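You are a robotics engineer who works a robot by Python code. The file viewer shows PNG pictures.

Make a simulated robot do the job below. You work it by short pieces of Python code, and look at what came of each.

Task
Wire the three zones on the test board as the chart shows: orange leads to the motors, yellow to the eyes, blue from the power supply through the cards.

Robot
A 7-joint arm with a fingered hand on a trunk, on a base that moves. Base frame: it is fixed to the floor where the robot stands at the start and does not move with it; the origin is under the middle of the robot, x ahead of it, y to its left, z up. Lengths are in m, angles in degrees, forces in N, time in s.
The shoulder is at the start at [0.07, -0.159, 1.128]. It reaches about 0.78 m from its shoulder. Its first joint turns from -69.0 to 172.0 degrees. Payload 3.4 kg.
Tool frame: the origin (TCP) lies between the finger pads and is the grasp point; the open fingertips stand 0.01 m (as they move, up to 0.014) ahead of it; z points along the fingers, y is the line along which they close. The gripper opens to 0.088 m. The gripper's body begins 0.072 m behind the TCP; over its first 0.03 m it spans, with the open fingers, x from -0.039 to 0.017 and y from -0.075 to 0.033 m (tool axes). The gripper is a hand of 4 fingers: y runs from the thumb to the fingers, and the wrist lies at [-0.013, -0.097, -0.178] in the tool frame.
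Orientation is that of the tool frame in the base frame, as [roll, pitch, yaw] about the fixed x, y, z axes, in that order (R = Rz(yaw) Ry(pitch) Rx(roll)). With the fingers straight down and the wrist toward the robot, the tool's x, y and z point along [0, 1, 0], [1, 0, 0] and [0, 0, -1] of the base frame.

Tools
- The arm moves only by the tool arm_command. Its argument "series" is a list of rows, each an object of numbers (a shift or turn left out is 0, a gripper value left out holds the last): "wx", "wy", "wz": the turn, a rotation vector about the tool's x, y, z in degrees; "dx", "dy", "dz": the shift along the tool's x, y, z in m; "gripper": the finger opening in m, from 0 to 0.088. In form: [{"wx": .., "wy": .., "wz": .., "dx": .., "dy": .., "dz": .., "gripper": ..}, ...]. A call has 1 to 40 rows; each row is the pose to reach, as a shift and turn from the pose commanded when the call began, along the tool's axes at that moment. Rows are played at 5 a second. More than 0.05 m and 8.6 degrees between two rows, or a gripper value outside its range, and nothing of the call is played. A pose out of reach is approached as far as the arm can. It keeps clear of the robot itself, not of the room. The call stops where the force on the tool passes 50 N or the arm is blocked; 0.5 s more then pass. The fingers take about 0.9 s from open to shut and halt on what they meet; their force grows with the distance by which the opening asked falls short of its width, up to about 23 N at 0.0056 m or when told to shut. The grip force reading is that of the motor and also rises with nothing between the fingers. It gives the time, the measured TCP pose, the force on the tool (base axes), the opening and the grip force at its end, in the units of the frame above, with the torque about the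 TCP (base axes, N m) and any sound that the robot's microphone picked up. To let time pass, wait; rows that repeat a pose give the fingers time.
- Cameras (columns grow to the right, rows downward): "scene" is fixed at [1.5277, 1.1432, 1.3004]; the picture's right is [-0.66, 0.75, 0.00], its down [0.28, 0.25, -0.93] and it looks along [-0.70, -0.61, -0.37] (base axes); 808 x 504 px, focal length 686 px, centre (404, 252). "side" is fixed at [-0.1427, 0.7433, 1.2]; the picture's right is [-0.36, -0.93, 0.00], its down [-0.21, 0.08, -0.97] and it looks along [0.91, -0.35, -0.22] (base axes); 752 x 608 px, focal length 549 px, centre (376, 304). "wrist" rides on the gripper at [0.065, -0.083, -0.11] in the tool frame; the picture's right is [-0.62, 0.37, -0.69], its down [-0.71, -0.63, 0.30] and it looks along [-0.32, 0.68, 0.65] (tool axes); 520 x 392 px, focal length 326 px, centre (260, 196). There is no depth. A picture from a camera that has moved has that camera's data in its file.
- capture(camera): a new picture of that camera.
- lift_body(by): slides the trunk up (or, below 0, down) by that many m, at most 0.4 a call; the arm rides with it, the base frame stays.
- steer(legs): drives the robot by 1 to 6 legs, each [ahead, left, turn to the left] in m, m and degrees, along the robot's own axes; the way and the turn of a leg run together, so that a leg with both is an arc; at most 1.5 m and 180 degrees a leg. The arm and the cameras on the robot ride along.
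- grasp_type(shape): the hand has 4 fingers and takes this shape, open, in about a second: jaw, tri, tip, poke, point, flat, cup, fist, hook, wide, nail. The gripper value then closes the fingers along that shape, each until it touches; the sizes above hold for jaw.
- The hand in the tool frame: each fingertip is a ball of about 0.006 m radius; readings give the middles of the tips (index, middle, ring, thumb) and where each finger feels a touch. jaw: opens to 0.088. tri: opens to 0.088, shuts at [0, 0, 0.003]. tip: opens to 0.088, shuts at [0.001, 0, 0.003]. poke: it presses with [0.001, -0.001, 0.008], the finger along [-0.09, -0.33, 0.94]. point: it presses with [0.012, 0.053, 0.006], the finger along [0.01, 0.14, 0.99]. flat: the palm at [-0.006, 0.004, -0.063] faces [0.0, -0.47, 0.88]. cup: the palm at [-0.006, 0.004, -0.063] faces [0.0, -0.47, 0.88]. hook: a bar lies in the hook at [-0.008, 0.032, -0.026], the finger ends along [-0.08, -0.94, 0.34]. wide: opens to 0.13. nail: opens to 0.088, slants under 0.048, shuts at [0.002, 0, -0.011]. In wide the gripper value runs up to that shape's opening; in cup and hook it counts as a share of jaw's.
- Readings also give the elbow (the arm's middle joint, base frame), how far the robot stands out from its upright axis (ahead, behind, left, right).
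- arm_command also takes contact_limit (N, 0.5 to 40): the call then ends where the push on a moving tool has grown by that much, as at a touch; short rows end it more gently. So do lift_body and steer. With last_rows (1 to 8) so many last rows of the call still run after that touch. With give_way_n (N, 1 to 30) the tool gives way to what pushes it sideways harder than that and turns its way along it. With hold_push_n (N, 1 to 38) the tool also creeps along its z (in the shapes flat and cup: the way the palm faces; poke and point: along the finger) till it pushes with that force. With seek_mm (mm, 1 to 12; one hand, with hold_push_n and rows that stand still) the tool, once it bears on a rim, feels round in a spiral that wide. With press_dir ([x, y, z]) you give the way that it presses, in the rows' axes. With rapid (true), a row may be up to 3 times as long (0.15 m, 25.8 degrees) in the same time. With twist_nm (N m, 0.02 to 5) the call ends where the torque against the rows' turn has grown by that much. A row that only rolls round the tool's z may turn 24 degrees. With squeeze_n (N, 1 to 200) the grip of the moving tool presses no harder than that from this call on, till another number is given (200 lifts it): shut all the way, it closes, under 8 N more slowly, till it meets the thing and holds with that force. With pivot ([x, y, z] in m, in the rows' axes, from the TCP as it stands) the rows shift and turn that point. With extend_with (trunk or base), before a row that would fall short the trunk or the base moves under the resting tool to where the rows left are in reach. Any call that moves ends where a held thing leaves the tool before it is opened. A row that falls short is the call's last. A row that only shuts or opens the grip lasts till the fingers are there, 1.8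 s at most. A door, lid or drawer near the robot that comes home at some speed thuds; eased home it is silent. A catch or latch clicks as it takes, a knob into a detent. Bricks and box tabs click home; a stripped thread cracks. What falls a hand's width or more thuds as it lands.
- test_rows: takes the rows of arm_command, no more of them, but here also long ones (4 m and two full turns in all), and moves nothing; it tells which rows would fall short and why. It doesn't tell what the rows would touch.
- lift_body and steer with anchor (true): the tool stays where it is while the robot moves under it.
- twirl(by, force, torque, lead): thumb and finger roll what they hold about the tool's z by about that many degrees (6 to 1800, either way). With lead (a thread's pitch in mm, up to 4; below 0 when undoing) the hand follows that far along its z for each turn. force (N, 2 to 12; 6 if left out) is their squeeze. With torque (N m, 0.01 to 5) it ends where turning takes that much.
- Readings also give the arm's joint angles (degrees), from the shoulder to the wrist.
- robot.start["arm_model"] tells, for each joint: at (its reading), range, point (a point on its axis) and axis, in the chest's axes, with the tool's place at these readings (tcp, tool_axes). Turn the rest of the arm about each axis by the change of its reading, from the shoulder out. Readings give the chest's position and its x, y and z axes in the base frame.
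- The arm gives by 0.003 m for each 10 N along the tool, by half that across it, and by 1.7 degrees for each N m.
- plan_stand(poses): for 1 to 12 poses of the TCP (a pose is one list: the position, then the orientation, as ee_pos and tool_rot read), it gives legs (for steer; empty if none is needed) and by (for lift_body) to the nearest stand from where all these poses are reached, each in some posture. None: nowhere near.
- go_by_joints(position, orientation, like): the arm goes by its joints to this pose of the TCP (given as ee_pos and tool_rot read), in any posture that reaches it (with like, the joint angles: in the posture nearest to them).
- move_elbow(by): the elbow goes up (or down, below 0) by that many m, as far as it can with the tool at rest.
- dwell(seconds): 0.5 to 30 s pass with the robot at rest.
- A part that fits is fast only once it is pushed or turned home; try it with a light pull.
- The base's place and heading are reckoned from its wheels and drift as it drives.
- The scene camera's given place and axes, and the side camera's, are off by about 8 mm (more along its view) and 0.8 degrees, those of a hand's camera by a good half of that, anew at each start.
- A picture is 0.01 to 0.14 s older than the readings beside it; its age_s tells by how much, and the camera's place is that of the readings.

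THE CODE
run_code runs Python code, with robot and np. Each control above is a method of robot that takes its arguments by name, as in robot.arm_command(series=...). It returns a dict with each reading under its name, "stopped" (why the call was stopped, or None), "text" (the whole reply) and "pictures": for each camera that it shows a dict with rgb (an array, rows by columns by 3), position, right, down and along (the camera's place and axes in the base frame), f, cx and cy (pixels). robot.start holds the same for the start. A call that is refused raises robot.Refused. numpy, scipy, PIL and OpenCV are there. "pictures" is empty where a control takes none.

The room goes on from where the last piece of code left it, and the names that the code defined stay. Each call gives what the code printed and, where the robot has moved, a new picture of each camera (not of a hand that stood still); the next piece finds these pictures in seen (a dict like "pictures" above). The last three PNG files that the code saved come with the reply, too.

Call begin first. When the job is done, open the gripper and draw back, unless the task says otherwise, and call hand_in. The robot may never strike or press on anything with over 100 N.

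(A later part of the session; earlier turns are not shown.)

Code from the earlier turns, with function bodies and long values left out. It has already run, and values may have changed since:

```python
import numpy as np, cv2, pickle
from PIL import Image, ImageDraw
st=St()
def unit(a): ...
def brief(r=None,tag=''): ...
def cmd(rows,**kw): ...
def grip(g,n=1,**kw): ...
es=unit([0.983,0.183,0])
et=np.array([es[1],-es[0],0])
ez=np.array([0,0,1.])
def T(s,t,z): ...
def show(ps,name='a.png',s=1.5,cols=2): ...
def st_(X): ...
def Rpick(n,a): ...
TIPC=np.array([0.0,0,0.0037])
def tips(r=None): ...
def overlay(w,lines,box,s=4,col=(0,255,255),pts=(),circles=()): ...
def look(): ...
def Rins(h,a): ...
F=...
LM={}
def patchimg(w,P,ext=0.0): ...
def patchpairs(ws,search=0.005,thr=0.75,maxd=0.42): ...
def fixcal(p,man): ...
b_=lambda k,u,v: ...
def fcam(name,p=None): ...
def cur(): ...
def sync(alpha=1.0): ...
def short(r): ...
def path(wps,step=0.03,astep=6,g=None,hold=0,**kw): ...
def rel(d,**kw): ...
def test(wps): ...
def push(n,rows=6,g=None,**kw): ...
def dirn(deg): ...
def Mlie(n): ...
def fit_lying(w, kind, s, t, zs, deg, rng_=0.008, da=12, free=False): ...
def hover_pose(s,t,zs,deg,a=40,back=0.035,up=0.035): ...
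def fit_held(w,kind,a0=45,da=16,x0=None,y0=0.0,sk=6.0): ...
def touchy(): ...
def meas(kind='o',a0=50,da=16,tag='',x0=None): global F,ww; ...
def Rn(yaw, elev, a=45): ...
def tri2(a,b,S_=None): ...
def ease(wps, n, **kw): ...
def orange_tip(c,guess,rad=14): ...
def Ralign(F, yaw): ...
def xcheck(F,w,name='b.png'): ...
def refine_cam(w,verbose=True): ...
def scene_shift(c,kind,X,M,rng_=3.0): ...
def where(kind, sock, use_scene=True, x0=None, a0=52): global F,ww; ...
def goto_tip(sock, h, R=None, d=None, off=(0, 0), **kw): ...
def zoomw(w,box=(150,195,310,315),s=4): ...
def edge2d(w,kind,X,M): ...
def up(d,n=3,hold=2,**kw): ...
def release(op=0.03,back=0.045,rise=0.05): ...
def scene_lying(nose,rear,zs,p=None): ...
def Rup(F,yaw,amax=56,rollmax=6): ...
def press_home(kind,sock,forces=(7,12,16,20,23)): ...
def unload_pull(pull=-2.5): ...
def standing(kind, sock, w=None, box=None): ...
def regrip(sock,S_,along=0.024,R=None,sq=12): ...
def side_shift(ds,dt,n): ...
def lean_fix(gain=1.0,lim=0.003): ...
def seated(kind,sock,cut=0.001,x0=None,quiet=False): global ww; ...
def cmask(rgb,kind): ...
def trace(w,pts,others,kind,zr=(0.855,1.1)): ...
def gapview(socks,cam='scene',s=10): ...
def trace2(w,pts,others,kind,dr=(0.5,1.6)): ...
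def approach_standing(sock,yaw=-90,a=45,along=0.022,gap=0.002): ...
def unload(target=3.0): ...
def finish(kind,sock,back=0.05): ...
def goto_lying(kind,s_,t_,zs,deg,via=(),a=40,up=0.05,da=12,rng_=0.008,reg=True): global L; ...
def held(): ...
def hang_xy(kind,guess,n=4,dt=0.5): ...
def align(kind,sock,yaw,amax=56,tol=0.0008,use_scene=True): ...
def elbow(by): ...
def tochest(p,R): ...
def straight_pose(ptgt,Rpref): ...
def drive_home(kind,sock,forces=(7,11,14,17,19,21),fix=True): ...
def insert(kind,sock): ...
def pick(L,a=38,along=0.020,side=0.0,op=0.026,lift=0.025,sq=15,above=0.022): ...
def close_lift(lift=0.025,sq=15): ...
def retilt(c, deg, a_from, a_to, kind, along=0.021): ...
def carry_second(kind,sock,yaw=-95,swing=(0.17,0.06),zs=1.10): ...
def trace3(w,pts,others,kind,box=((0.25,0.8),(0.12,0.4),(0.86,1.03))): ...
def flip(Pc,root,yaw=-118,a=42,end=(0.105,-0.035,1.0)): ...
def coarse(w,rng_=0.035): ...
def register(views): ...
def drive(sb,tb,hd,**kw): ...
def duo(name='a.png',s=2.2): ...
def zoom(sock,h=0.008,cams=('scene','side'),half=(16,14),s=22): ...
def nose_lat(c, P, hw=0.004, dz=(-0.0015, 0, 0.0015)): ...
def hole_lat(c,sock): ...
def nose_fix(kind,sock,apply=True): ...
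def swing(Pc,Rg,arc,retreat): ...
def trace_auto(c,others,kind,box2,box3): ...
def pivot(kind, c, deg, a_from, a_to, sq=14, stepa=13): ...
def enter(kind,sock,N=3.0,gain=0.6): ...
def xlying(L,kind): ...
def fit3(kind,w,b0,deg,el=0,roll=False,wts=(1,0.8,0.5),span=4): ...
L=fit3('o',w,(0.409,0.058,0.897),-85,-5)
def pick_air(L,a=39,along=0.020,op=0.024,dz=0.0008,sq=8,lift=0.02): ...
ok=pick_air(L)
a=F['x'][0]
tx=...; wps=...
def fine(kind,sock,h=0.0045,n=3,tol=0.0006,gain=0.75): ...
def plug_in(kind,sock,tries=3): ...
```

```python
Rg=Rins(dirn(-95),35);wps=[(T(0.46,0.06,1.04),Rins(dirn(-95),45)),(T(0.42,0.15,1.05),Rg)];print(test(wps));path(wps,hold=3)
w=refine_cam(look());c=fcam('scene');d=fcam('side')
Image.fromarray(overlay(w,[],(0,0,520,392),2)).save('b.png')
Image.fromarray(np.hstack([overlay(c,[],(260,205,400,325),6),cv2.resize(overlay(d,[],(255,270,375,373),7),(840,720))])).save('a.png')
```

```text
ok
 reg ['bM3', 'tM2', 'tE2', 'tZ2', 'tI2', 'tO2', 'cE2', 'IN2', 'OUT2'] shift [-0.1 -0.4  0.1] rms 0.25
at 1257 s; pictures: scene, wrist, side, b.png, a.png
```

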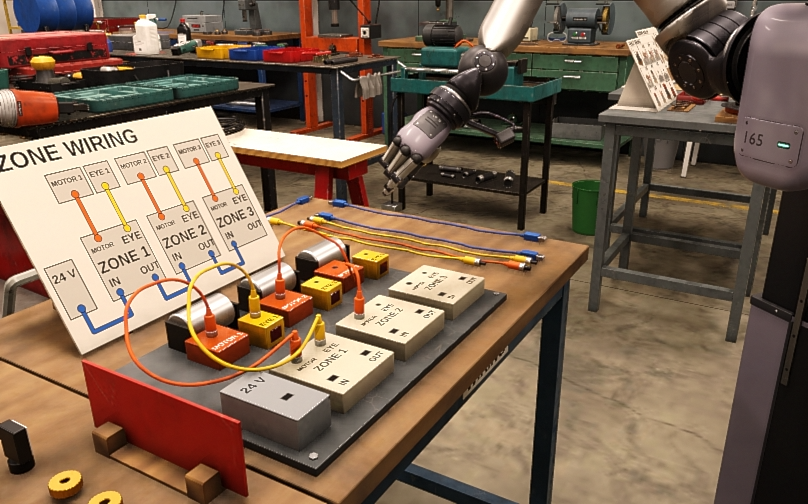

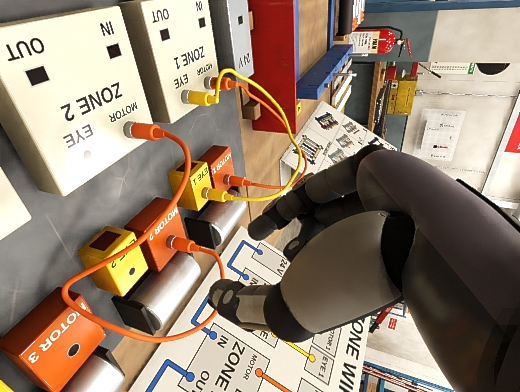

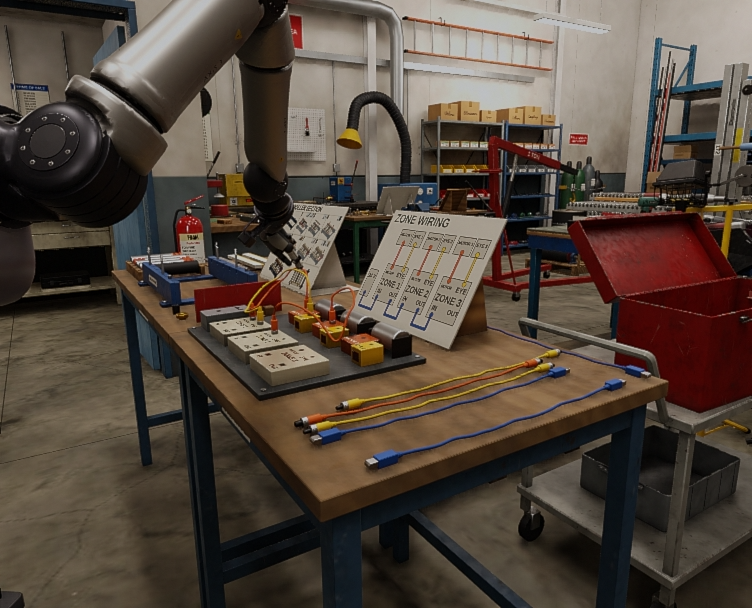

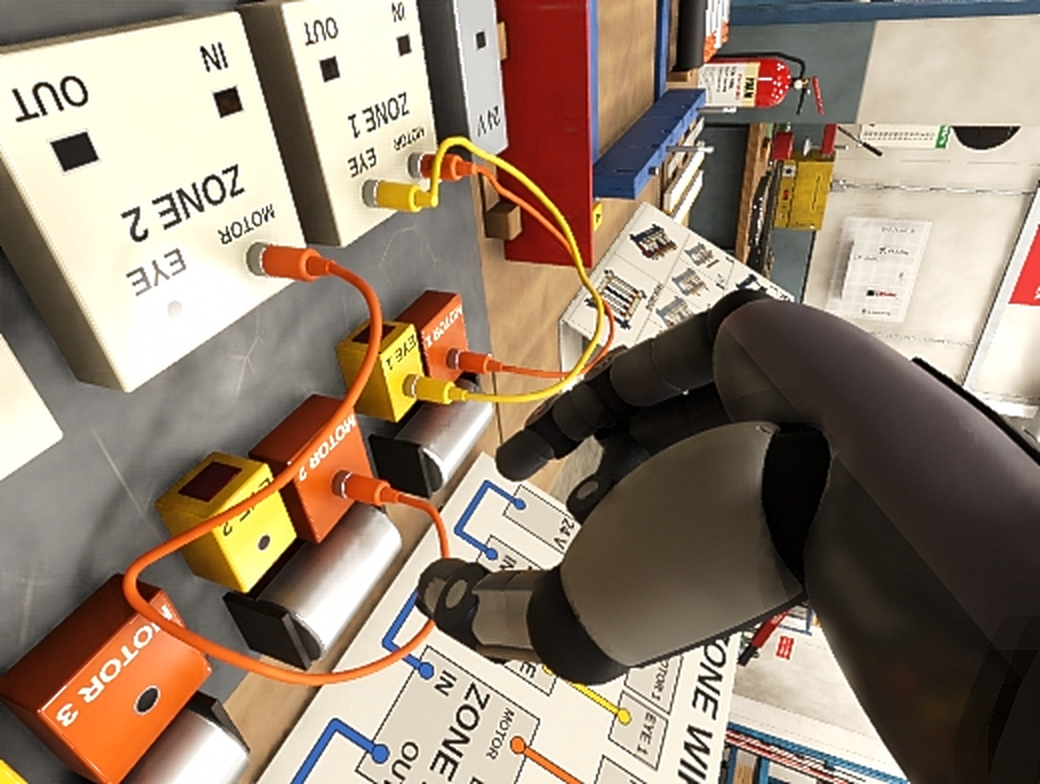

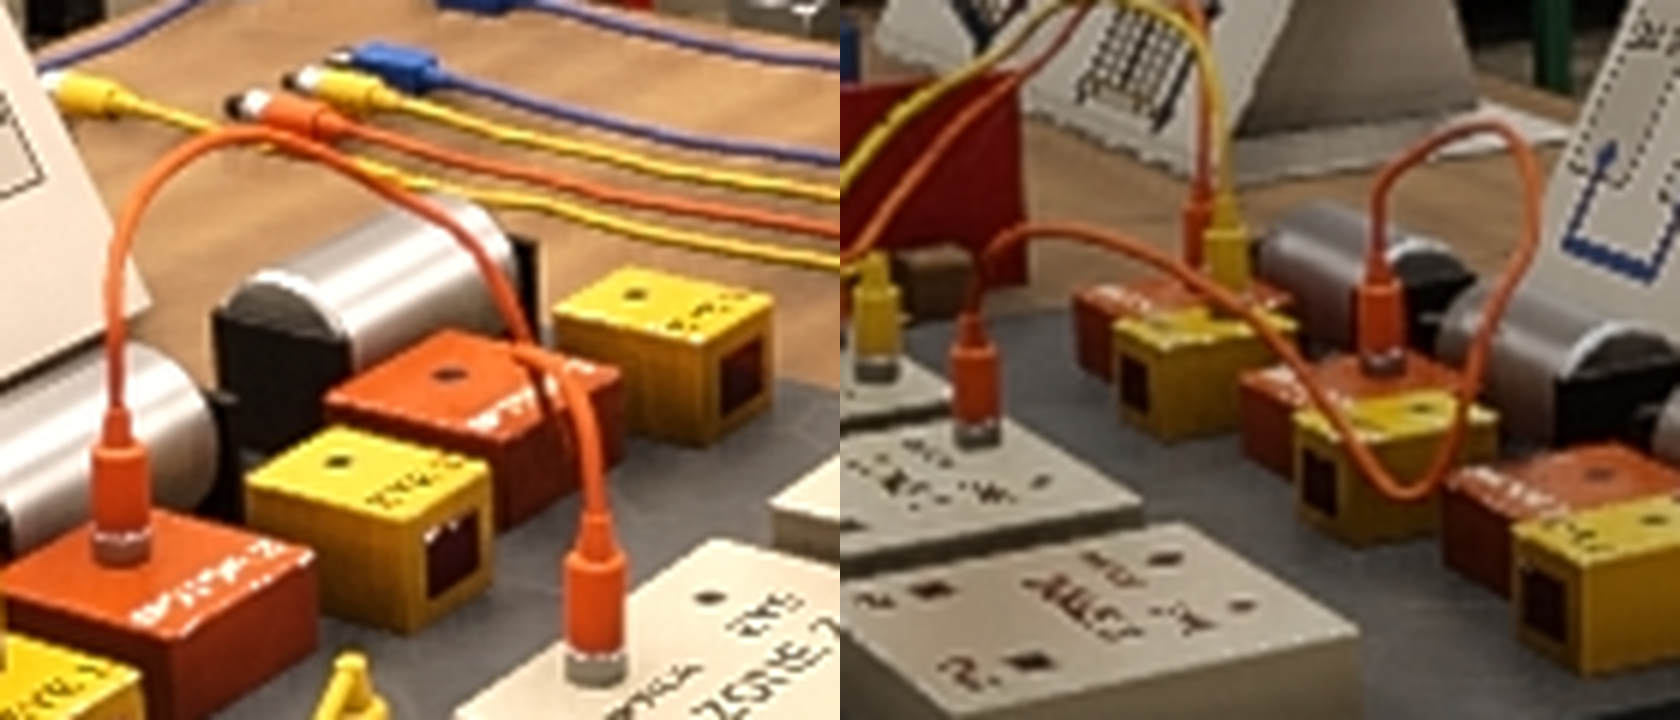

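```python
trace3(w,[(180,142),(187,175),(170,210),(140,240),(105,261),(78,277),(65,292),(75,308),(100,322),(130,333),(165,339),(195,329),(215,312),(220,262)],[c,d],'o',box=((0.33,0.56),(0.12,0.34),(0.865,1.02)))
```

```text
(180, 142) [([0.511, 0.143, 0.951], 2), ([0.515, 0.145, 0.948], 7)] 0.8
(187, 175) [([0.467, 0.14, 0.987], 1), ([0.506, 0.169, 0.954], 9), ([0.549, 0.2, 0.919], 1), ([0.553, 0.204, 0.915], 2)] 0.0
(170, 210) [([0.491, 0.197, 0.94], 37), ([0.542, 0.246, 0.889], 23)] 0.0
(140, 240) [([0.454, 0.199, 0.937], 4), ([0.468, 0.217, 0.919], 22), ([0.498, 0.255, 0.88], 2), ([0.502, 0.259, 0.876], 2), ([0.507, 0.265, 0.87], 16)] 0.0
(105, 261) [([0.409, 0.17, 0.96], 5), ([0.436, 0.211, 0.914], 16)] 0.0
(78, 277) [([0.395, 0.17, 0.953], 4), ([0.42, 0.218, 0.899], 18)] 0.0
(65, 292) [([0.408, 0.222, 0.896], 27)] 0.0
(75, 308) [([0.407, 0.24, 0.898], 5), ([0.41, 0.246, 0.891], 2), ([0.412, 0.253, 0.884], 10)] 0.0
(100, 322) [([0.394, 0.213, 0.95], 4), ([0.408, 0.248, 0.919], 9), ([0.41, 0.253, 0.915], 1)] 0.0
(130, 333) [([0.412, 0.259, 0.94], 4)] 2.2
(165, 339) [([0.426, 0.28, 0.957], 3)] 0.3
(195, 329) [([0.447, 0.287, 0.972], 7)] 0.1
(215, 312) [([0.475, 0.3, 0.974], 7)] 1.9
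(220, 262) [([0.52, 0.283, 0.958], 4)] 0.5
at 1257 s; pictures: none, as the robot has not moved
```

```python
def swing2(Pc,yaw,a,arc,op=0.04):
    Rg=Rins(dirn(yaw),a);Pc=T(*Pc);z=Rg[:,2]
    wps=[(Pc-0.07*z+0.02*ez,Rg),(Pc-0.035*z,Rg),(Pc+0.012*z,Rg)];tx=test(wps+arc)
    if tx!='ok': print(tx);return False
    grip(op);path(wps[:2]);r=path(wps[2:],step=0.006,hold=1,contact_limit=4)
    if r['stopped']: brief();return False
    cmd([{'gripper':0.0}]*3,squeeze_n=6);ims=[fcam('scene')['rgb'][130:420,110:460]]
    for wp in arc:
        r=path([wp],step=0.005,contact_limit=2.5,hold=2);ims.append(fcam('scene')['rgb'][130:420,110:460])
        if r['stopped']: brief();break
    show(ims,s=1.1,cols=4);return not r['stopped']
R2=Rins(dirn(-95),35)
arc=[(T(0.435,0.24,1.005),Rins(dirn(-118),42)),(T(0.495,0.22,1.07),Rins(dirn(-105),38)),(T(0.56,0.21,1.072),R2),(T(0.62,0.205,1.045),R2),(T(0.655,0.205,1.0),R2),(T(0.668,0.205,0.96),R2)]
print(swing2((0.413,0.260,0.941),-118,42,arc))
```

```text
p [1.0003, 0.5229, 1.0699] [179.8, 35.7, 110.8] F [0.3, -1.2, -3.3] w 0.0 6.4 q [134, 18, 6, 83, 2, -3, -75] STOP:stopped in row 13: the force on the tool changed by as much as was asked; the commanded pose now lies on the row's line, as far along as the tool got {'stopped in row 13': "the force on the tool changed by as much as was asked; the commanded pose now lies on the row's line, as far along as the tool got"}
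False
at 1277 s; pictures: scene, wrist, side, a.png
```

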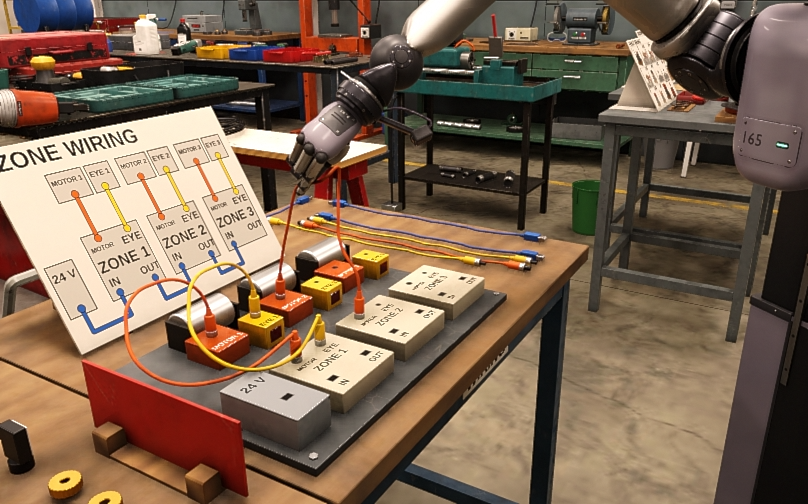

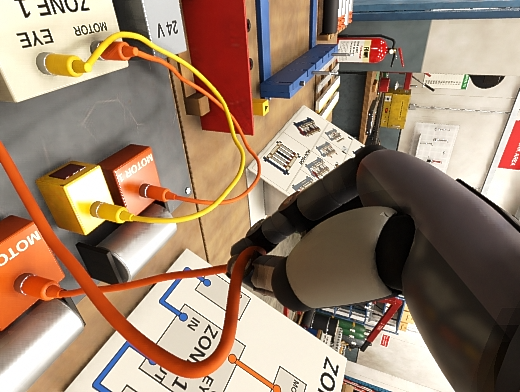

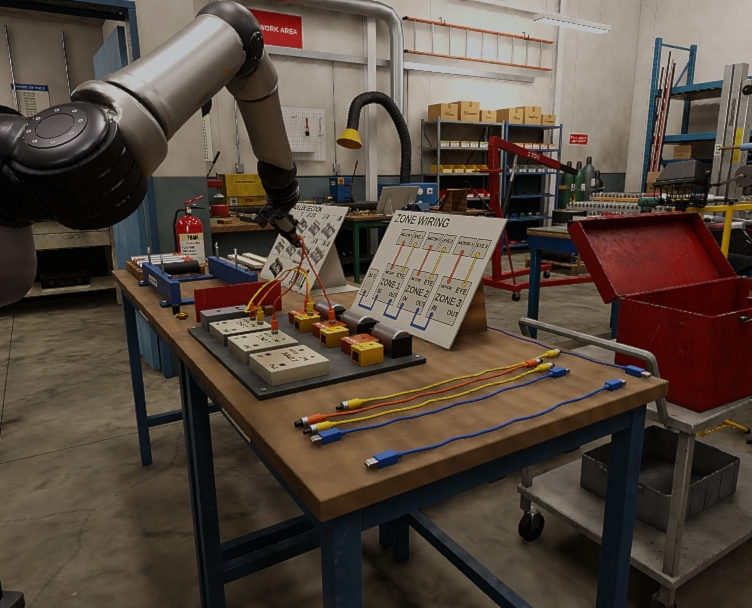

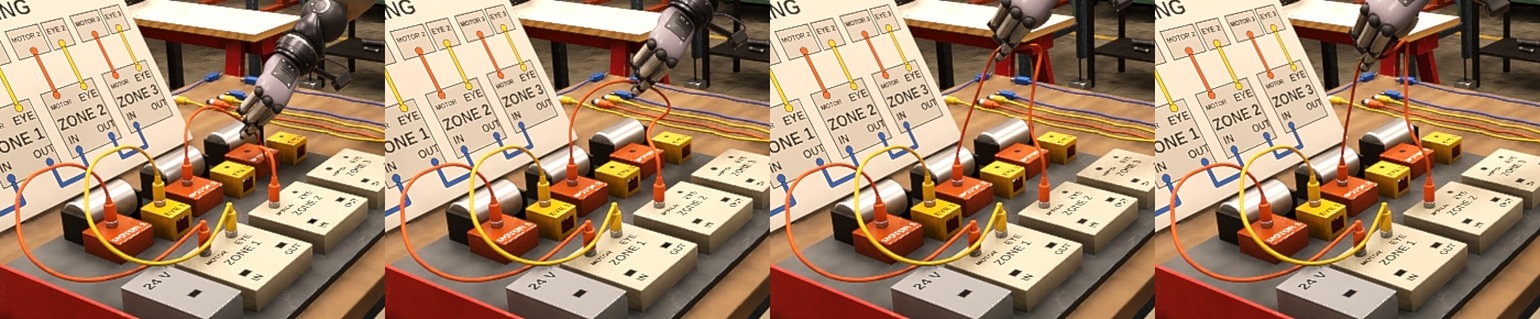

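```python
r=path([(T(0.565,0.228,1.048),R2)],step=0.006,hold=2);print(r['mean force'])
Image.fromarray(gapview(['M1','M2','cM2'],s=10)).save('b.png')
```

```text
[0.32, -0.33, 0.05]
at 1278 s; pictures: scene, wrist, side, b.png
```

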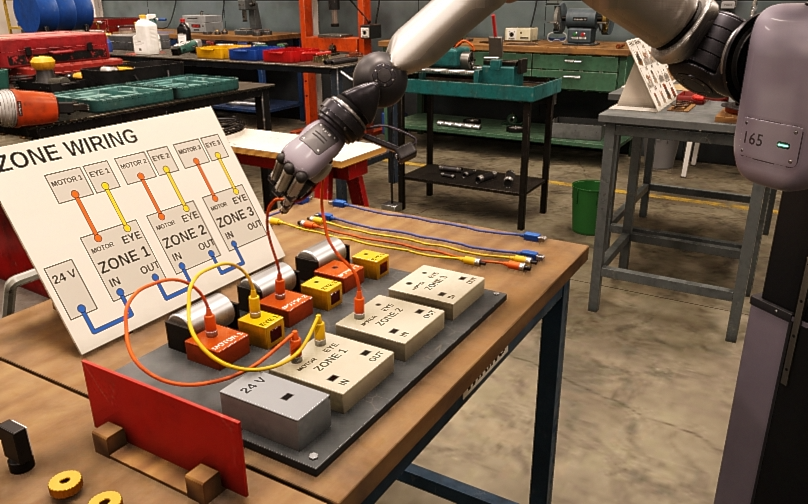

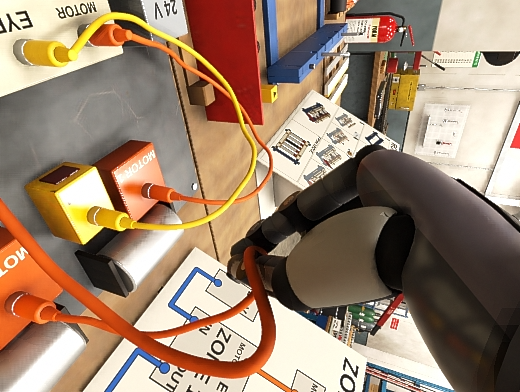

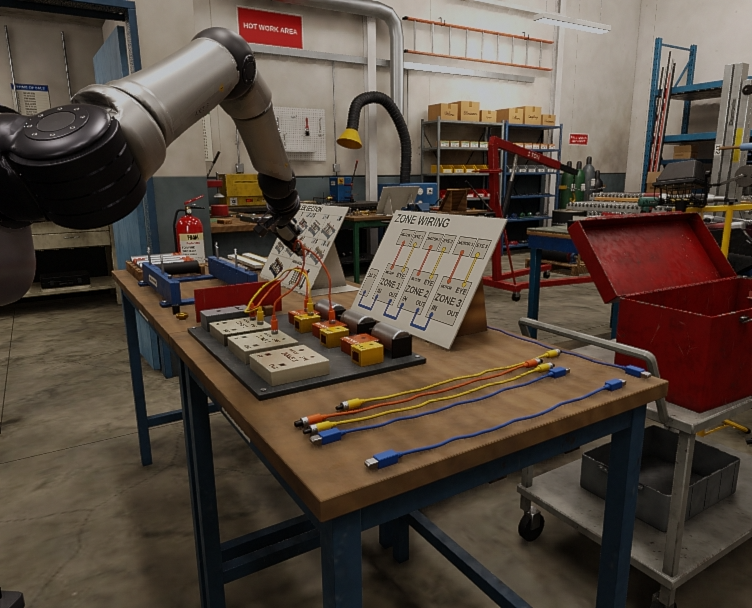

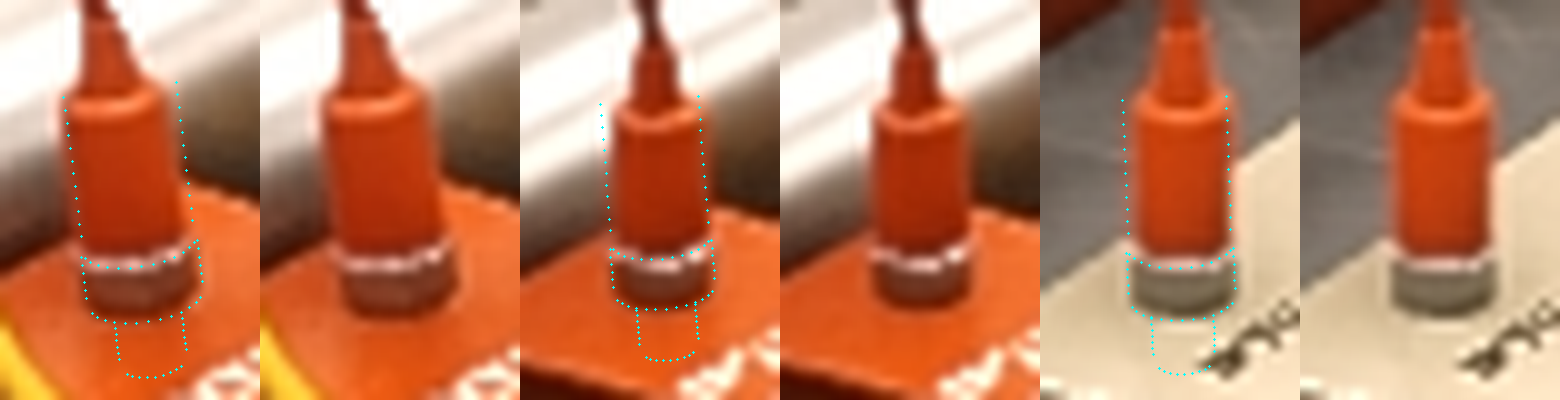

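```python
ims=[]
for b in((0.612,0.222,1.025),(0.638,0.217,0.99),(0.648,0.215,0.955)):
    r=path([(T(*b),R2)],step=0.005,contact_limit=2.0,hold=2);ims.append(np.hstack([fcam('scene')['rgb'][170:420,110:460],fcam('side')['rgb'][170:420,170:420]]));print(r['stopped'],r.get('mean force'))
    if r['stopped']: break
show(ims,s=1.3,cols=2)
```

```text
None [-0.1, -0.4, 0.22]
None [0.03, -0.24, 0.24]
None [-0.4, -0.13, -0.12]
at 1286 s; pictures: scene, wrist, side, a.png
```

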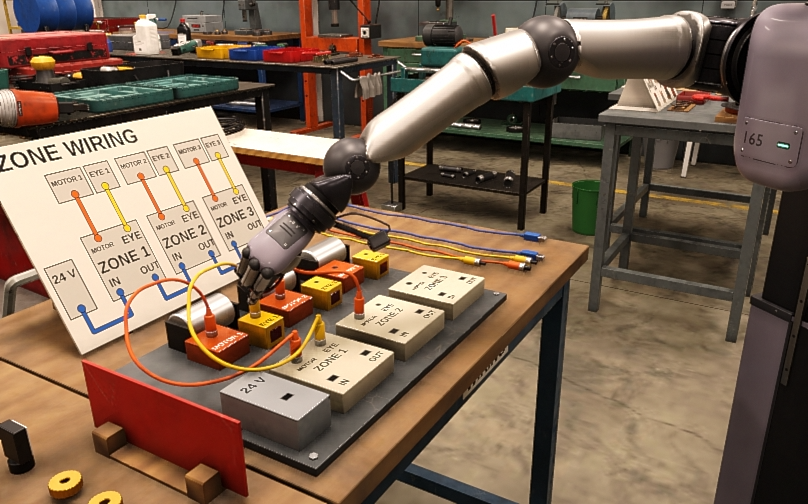

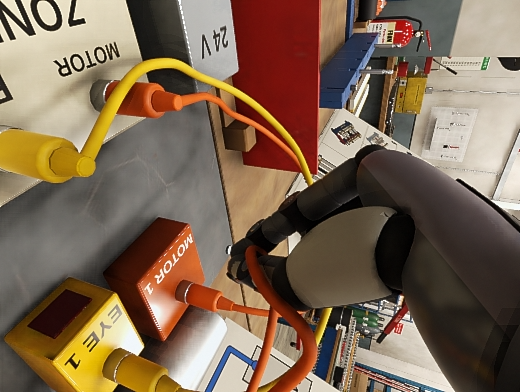

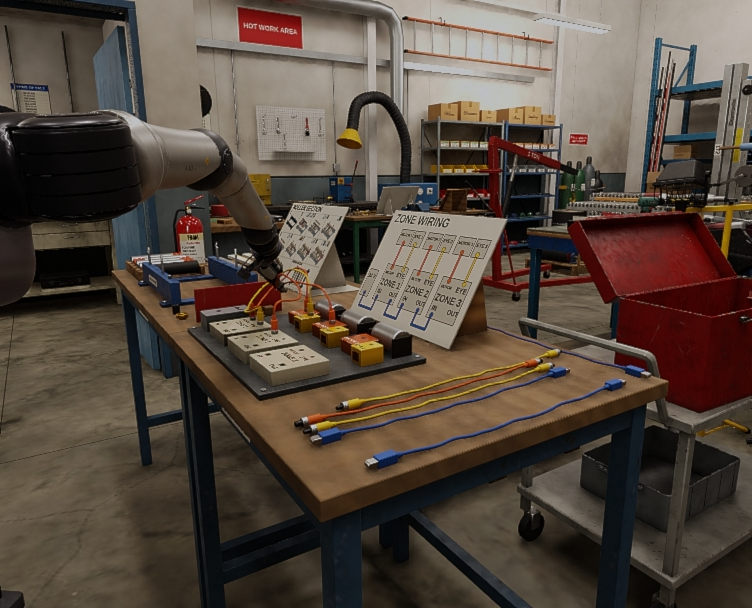

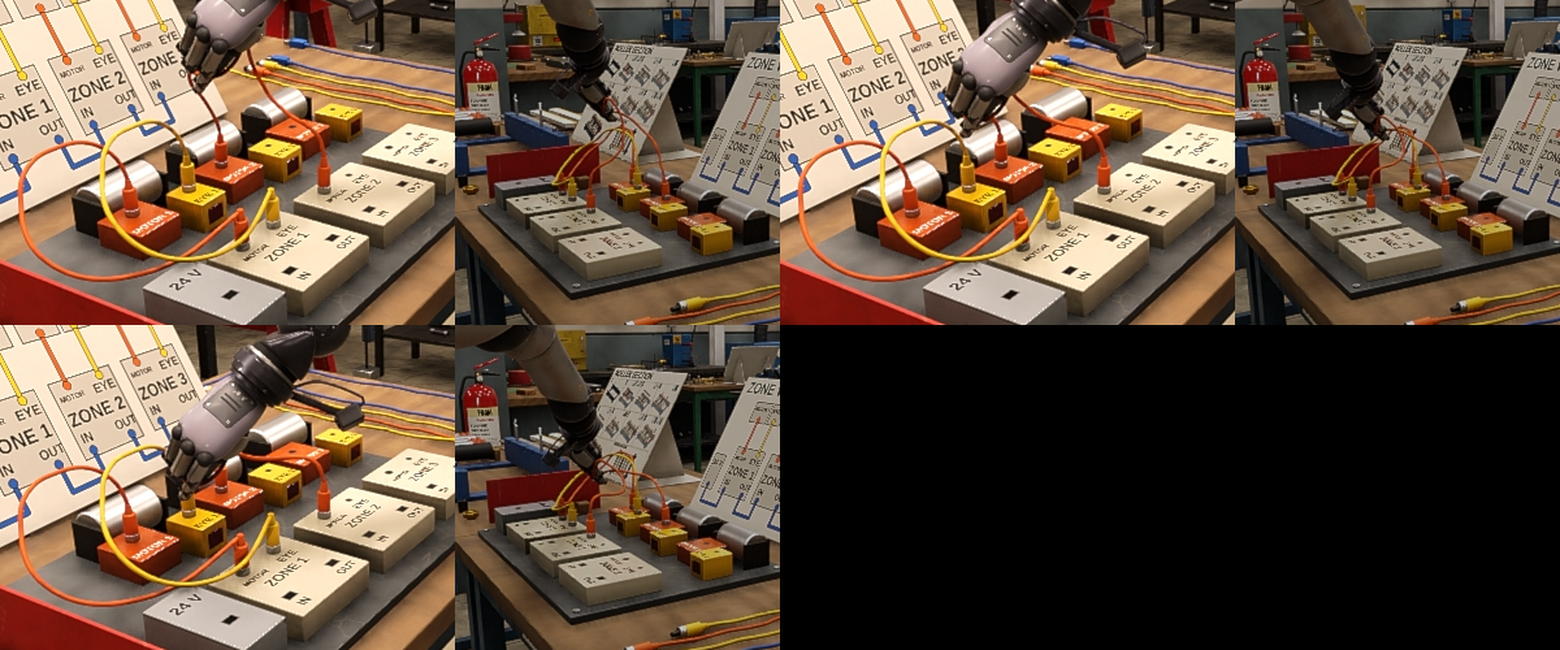

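```python
r=path([(T(0.66,0.212,0.94),R2)],step=0.004,contact_limit=1.6,hold=4);print(r['stopped'],r.get('mean force'))
ims=[]
for g in(0.04,0.075):
    grip(g,4);ims+=[look()['rgb'],cv2.resize(fcam('scene')['rgb'][200:396,170:430],(520,392))]
show(ims,s=1.3)
```

```text
None [-0.01, 0.03, 0.18]
at 1291 s; pictures: scene, wrist, side, a.png
```

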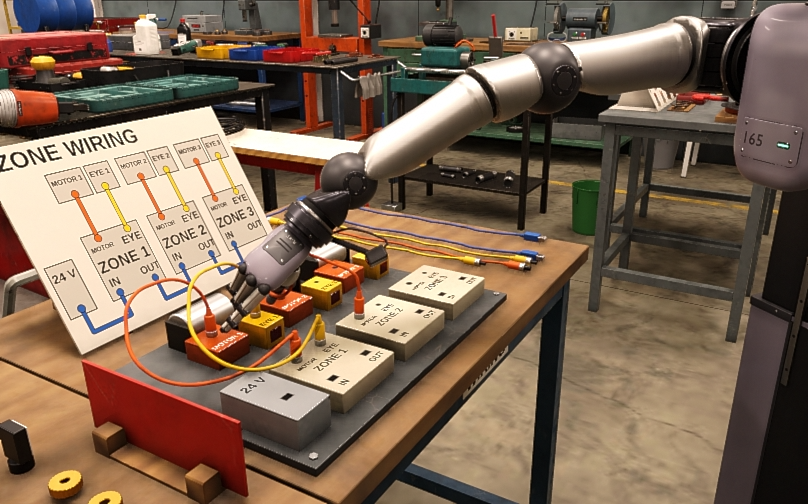

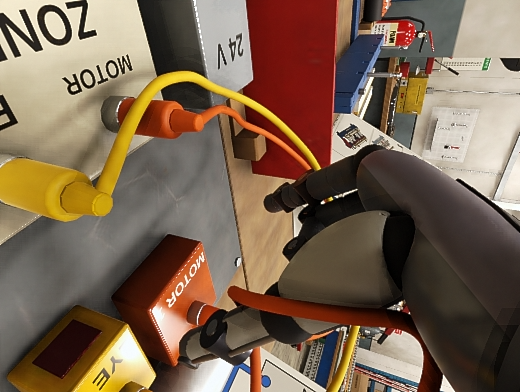

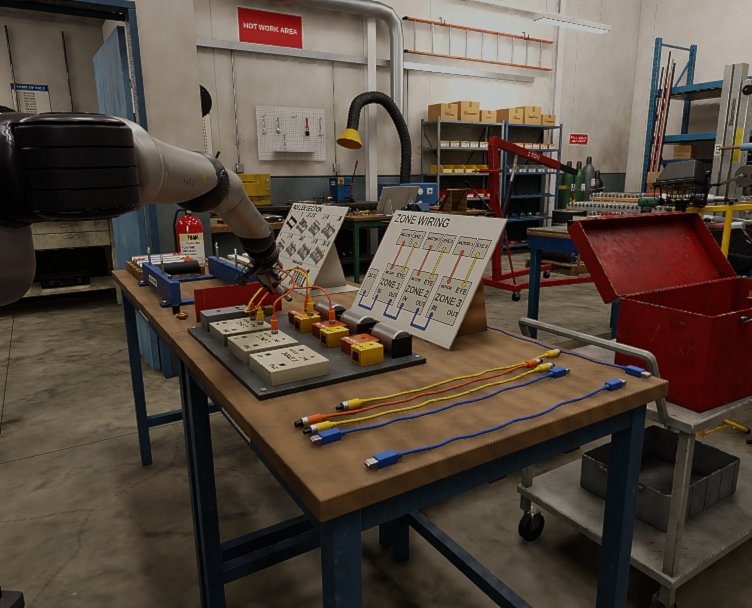

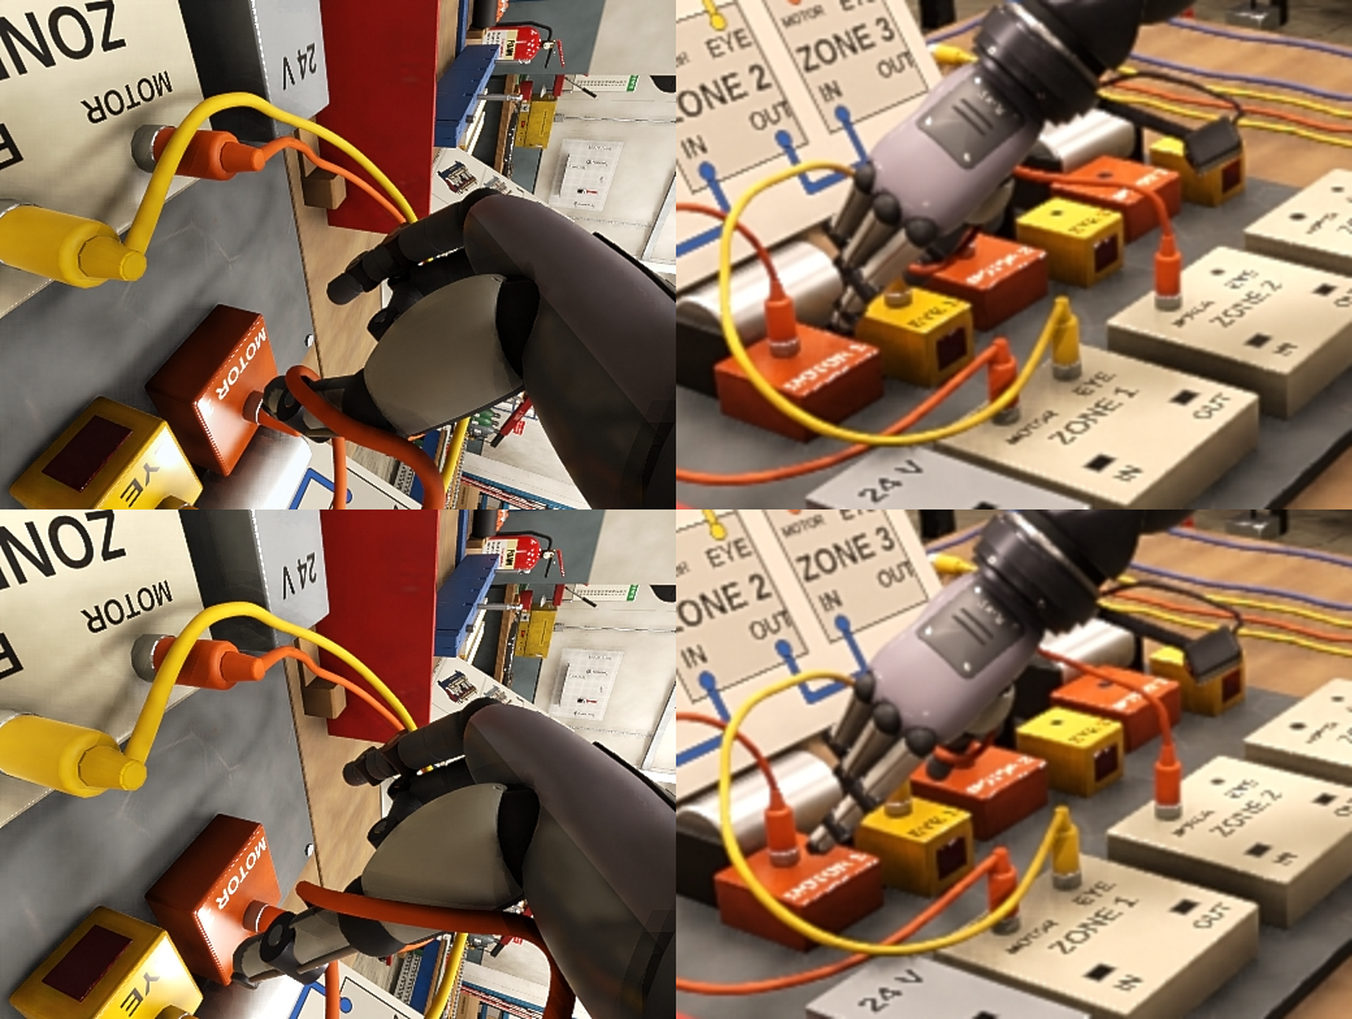

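```python
ims=[]
for b in((0.657,0.214,0.972),(0.645,0.218,1.003)):
    r=path([(T(*b),R2)],step=0.004,contact_limit=1.5,hold=3);ims+=[look()['rgb'],cv2.resize(fcam('side')['rgb'][210:357,200:395],(520,392),interpolation=cv2.INTER_CUBIC)];print(r['stopped'],r.get('mean force'))
    if r['stopped']: break
show(ims,s=1.3)
```

```text
None [-0.27, -0.03, 0.24]
None [-0.8, -0.07, 0.25]
at 1297 s; pictures: scene, wrist, side, a.png
```

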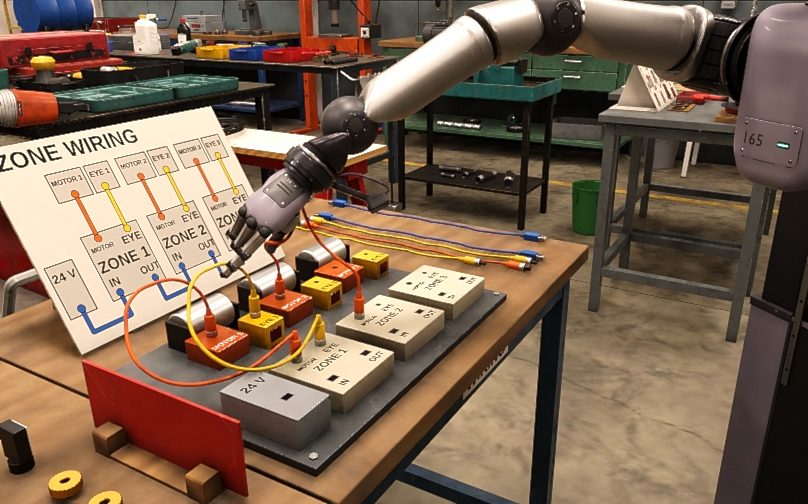

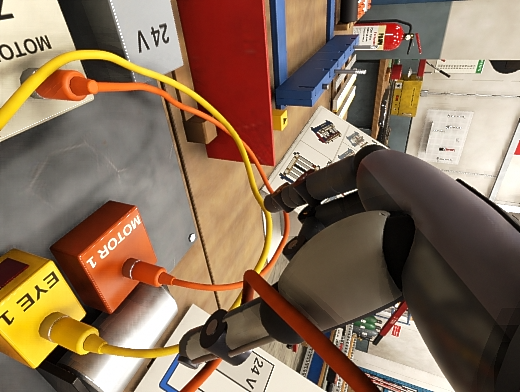

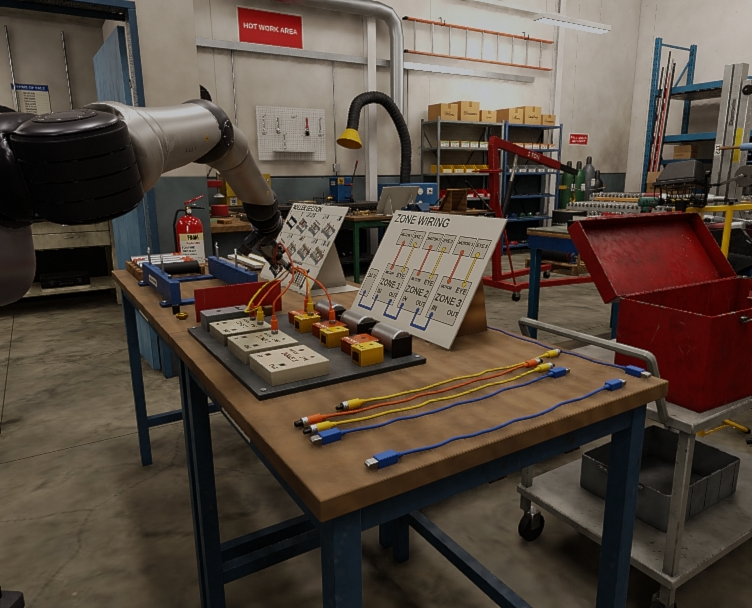

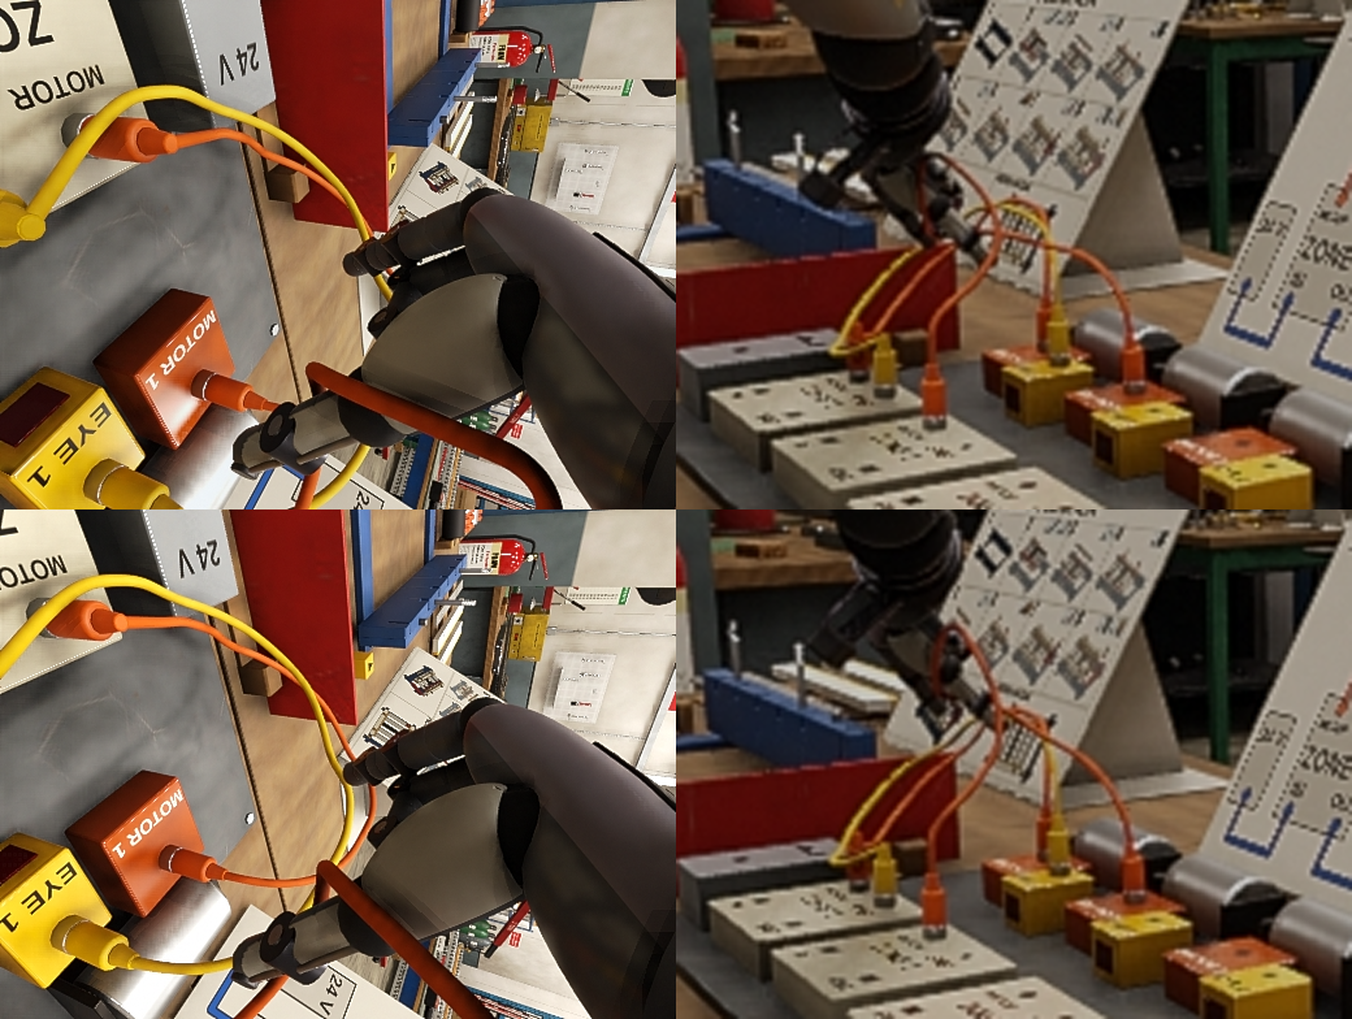

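```python
R3=Rins(dirn(-95),8);wps=[(T(0.622,0.226,1.026),R3)];e=T(0.622,0.226,1.026);u=unit(0.33*es-0.12*et+0.94*ez);tx=test(wps+[(e+0.06*u,R3)]);print(tx)
ims=[]
def pair(): return [look()['rgb'],cv2.resize(fcam('side')['rgb'][190:337,200:395],(520,392),interpolation=cv2.INTER_CUBIC),cv2.resize(fcam('scene')['rgb'][150:346,170:430],(520,392),interpolation=cv2.INTER_CUBIC)]
if tx=='ok':
    r=path(wps,step=0.004,astep=3,contact_limit=1.5,hold=3);ims+=pair();print(r['stopped'],r.get('mean force'))
    if not r['stopped']:
        r=path([(e+0.025*u,R3)],step=0.003,contact_limit=1.3,hold=3);ims+=pair();print(r['stopped'],r.get('mean force'))
    show(ims,s=1,cols=3)
```

```text
would fall short: row 1, 2 (row 1: the arm is stretched; short by 0.009 m and 8.0 degrees; no clear posture reaches the last pose from here; it does with the base 0.1 m ahead and 0.0 to the left; it does with the tool turned by [-13.0, -27.0, 3.0] degrees about the base axes; with extend_with the robot looks for a place from which the rows are in reach)
at 1297 s; pictures: scene, wrist, side
```

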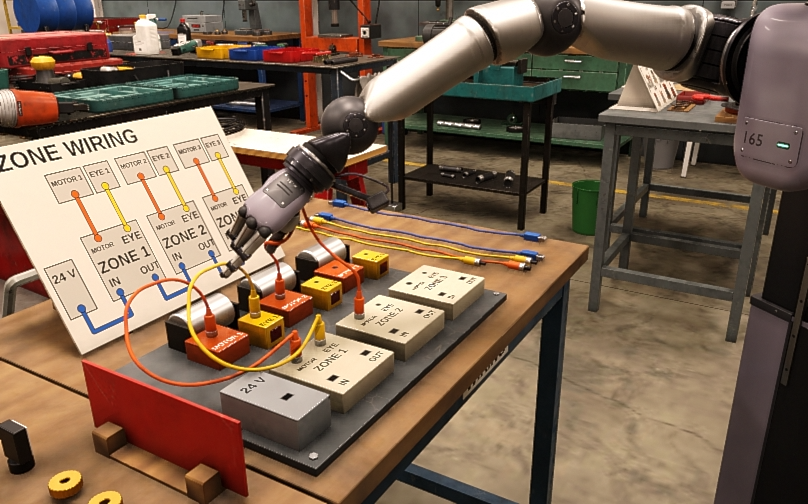

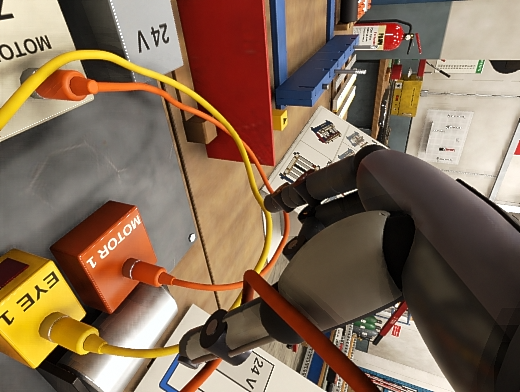

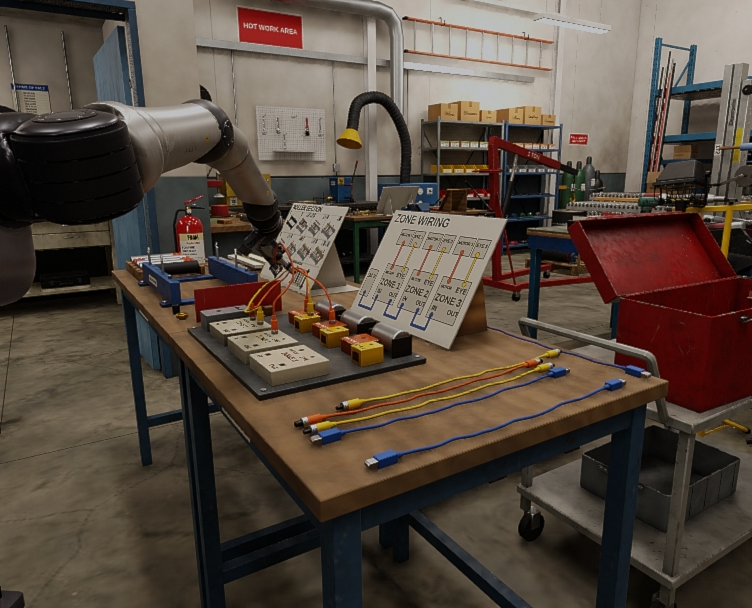

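```python
u=unit(0.36*es-0.52*et+0.77*ez);e=cur()[0];ims=[];print(test([(e+0.06*u,R2)]))
for k in(0.018,0.036):
    r=path([(e+k*u,R2)],step=0.003,contact_limit=1.3,hold=3);ims+=pair();print(r['stopped'],r.get('mean force'))
    if r['stopped']: break
show(ims,s=1,cols=3)
```

```text
ok
None [-0.67, -0.48, -0.36]
stopped in row 4: the force on the tool changed by as much as was asked; the commanded pose now lies on the row's line, as far along as the tool got None
at 1300 s; pictures: scene, wrist, side, a.png
```

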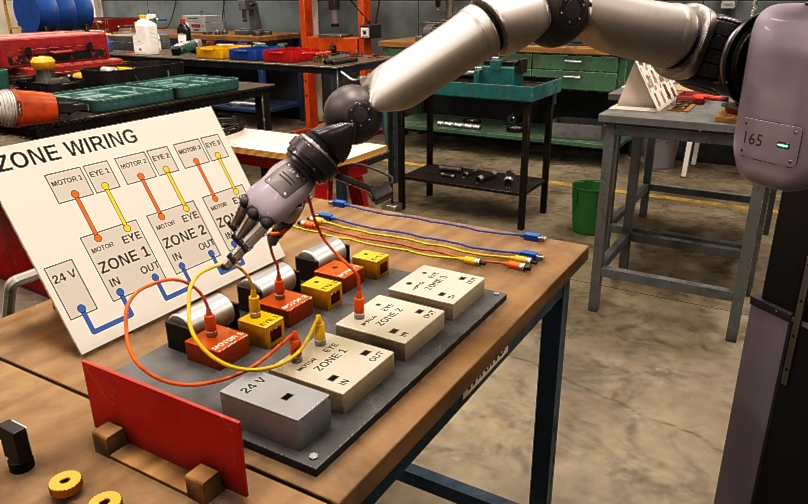

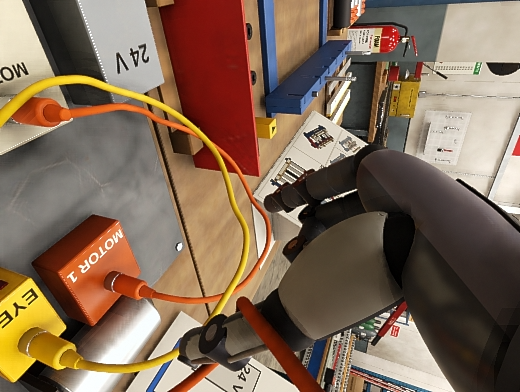

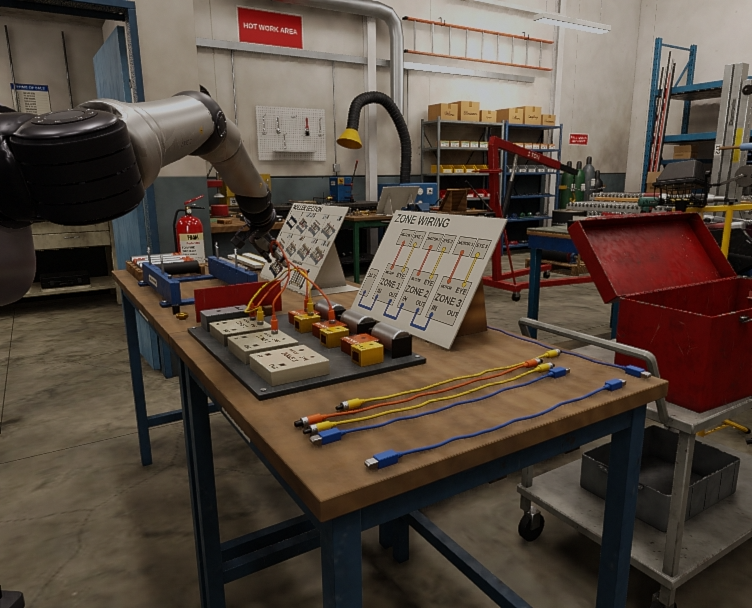

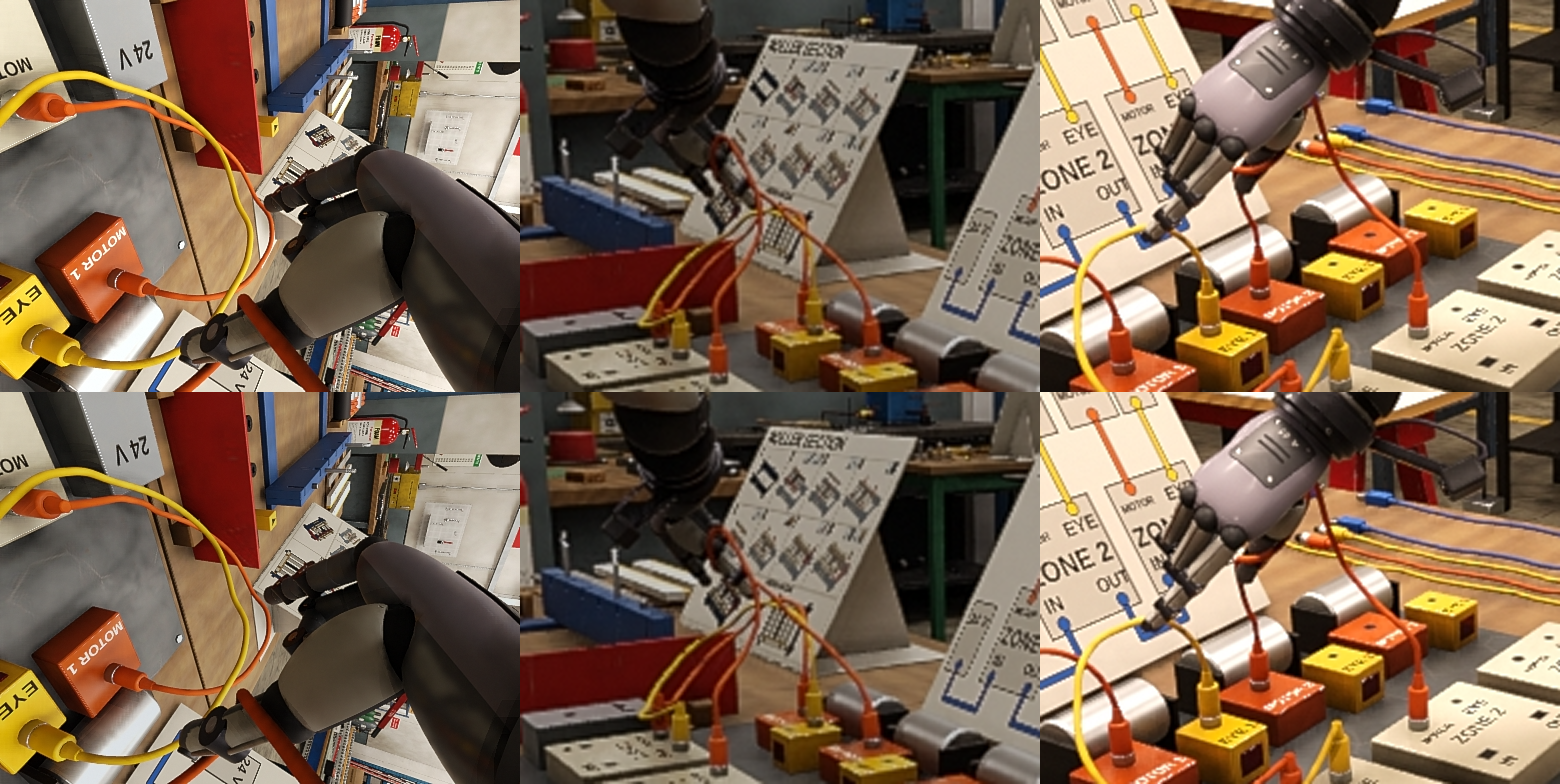

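```python
ims=[]
for k in range(6):
    p,R=cur();r=path([(p+0.005*u,R2)],step=0.003,hold=5);f=np.array([es,et,ez])@r['mean force'];print(k,np.round(f,1),round(f@np.array([0.36,-0.52,0.77]),1))
    if k%2==1: ims+=pair()
    if f@np.array([0.36,-0.52,0.77])<-1.3: ims+=pair();break
show(ims,s=1,cols=3)
```

```text
0 [-1.8  1.4 -1.8] -2.7
at 1302 s; pictures: scene, wrist, side, a.png
```

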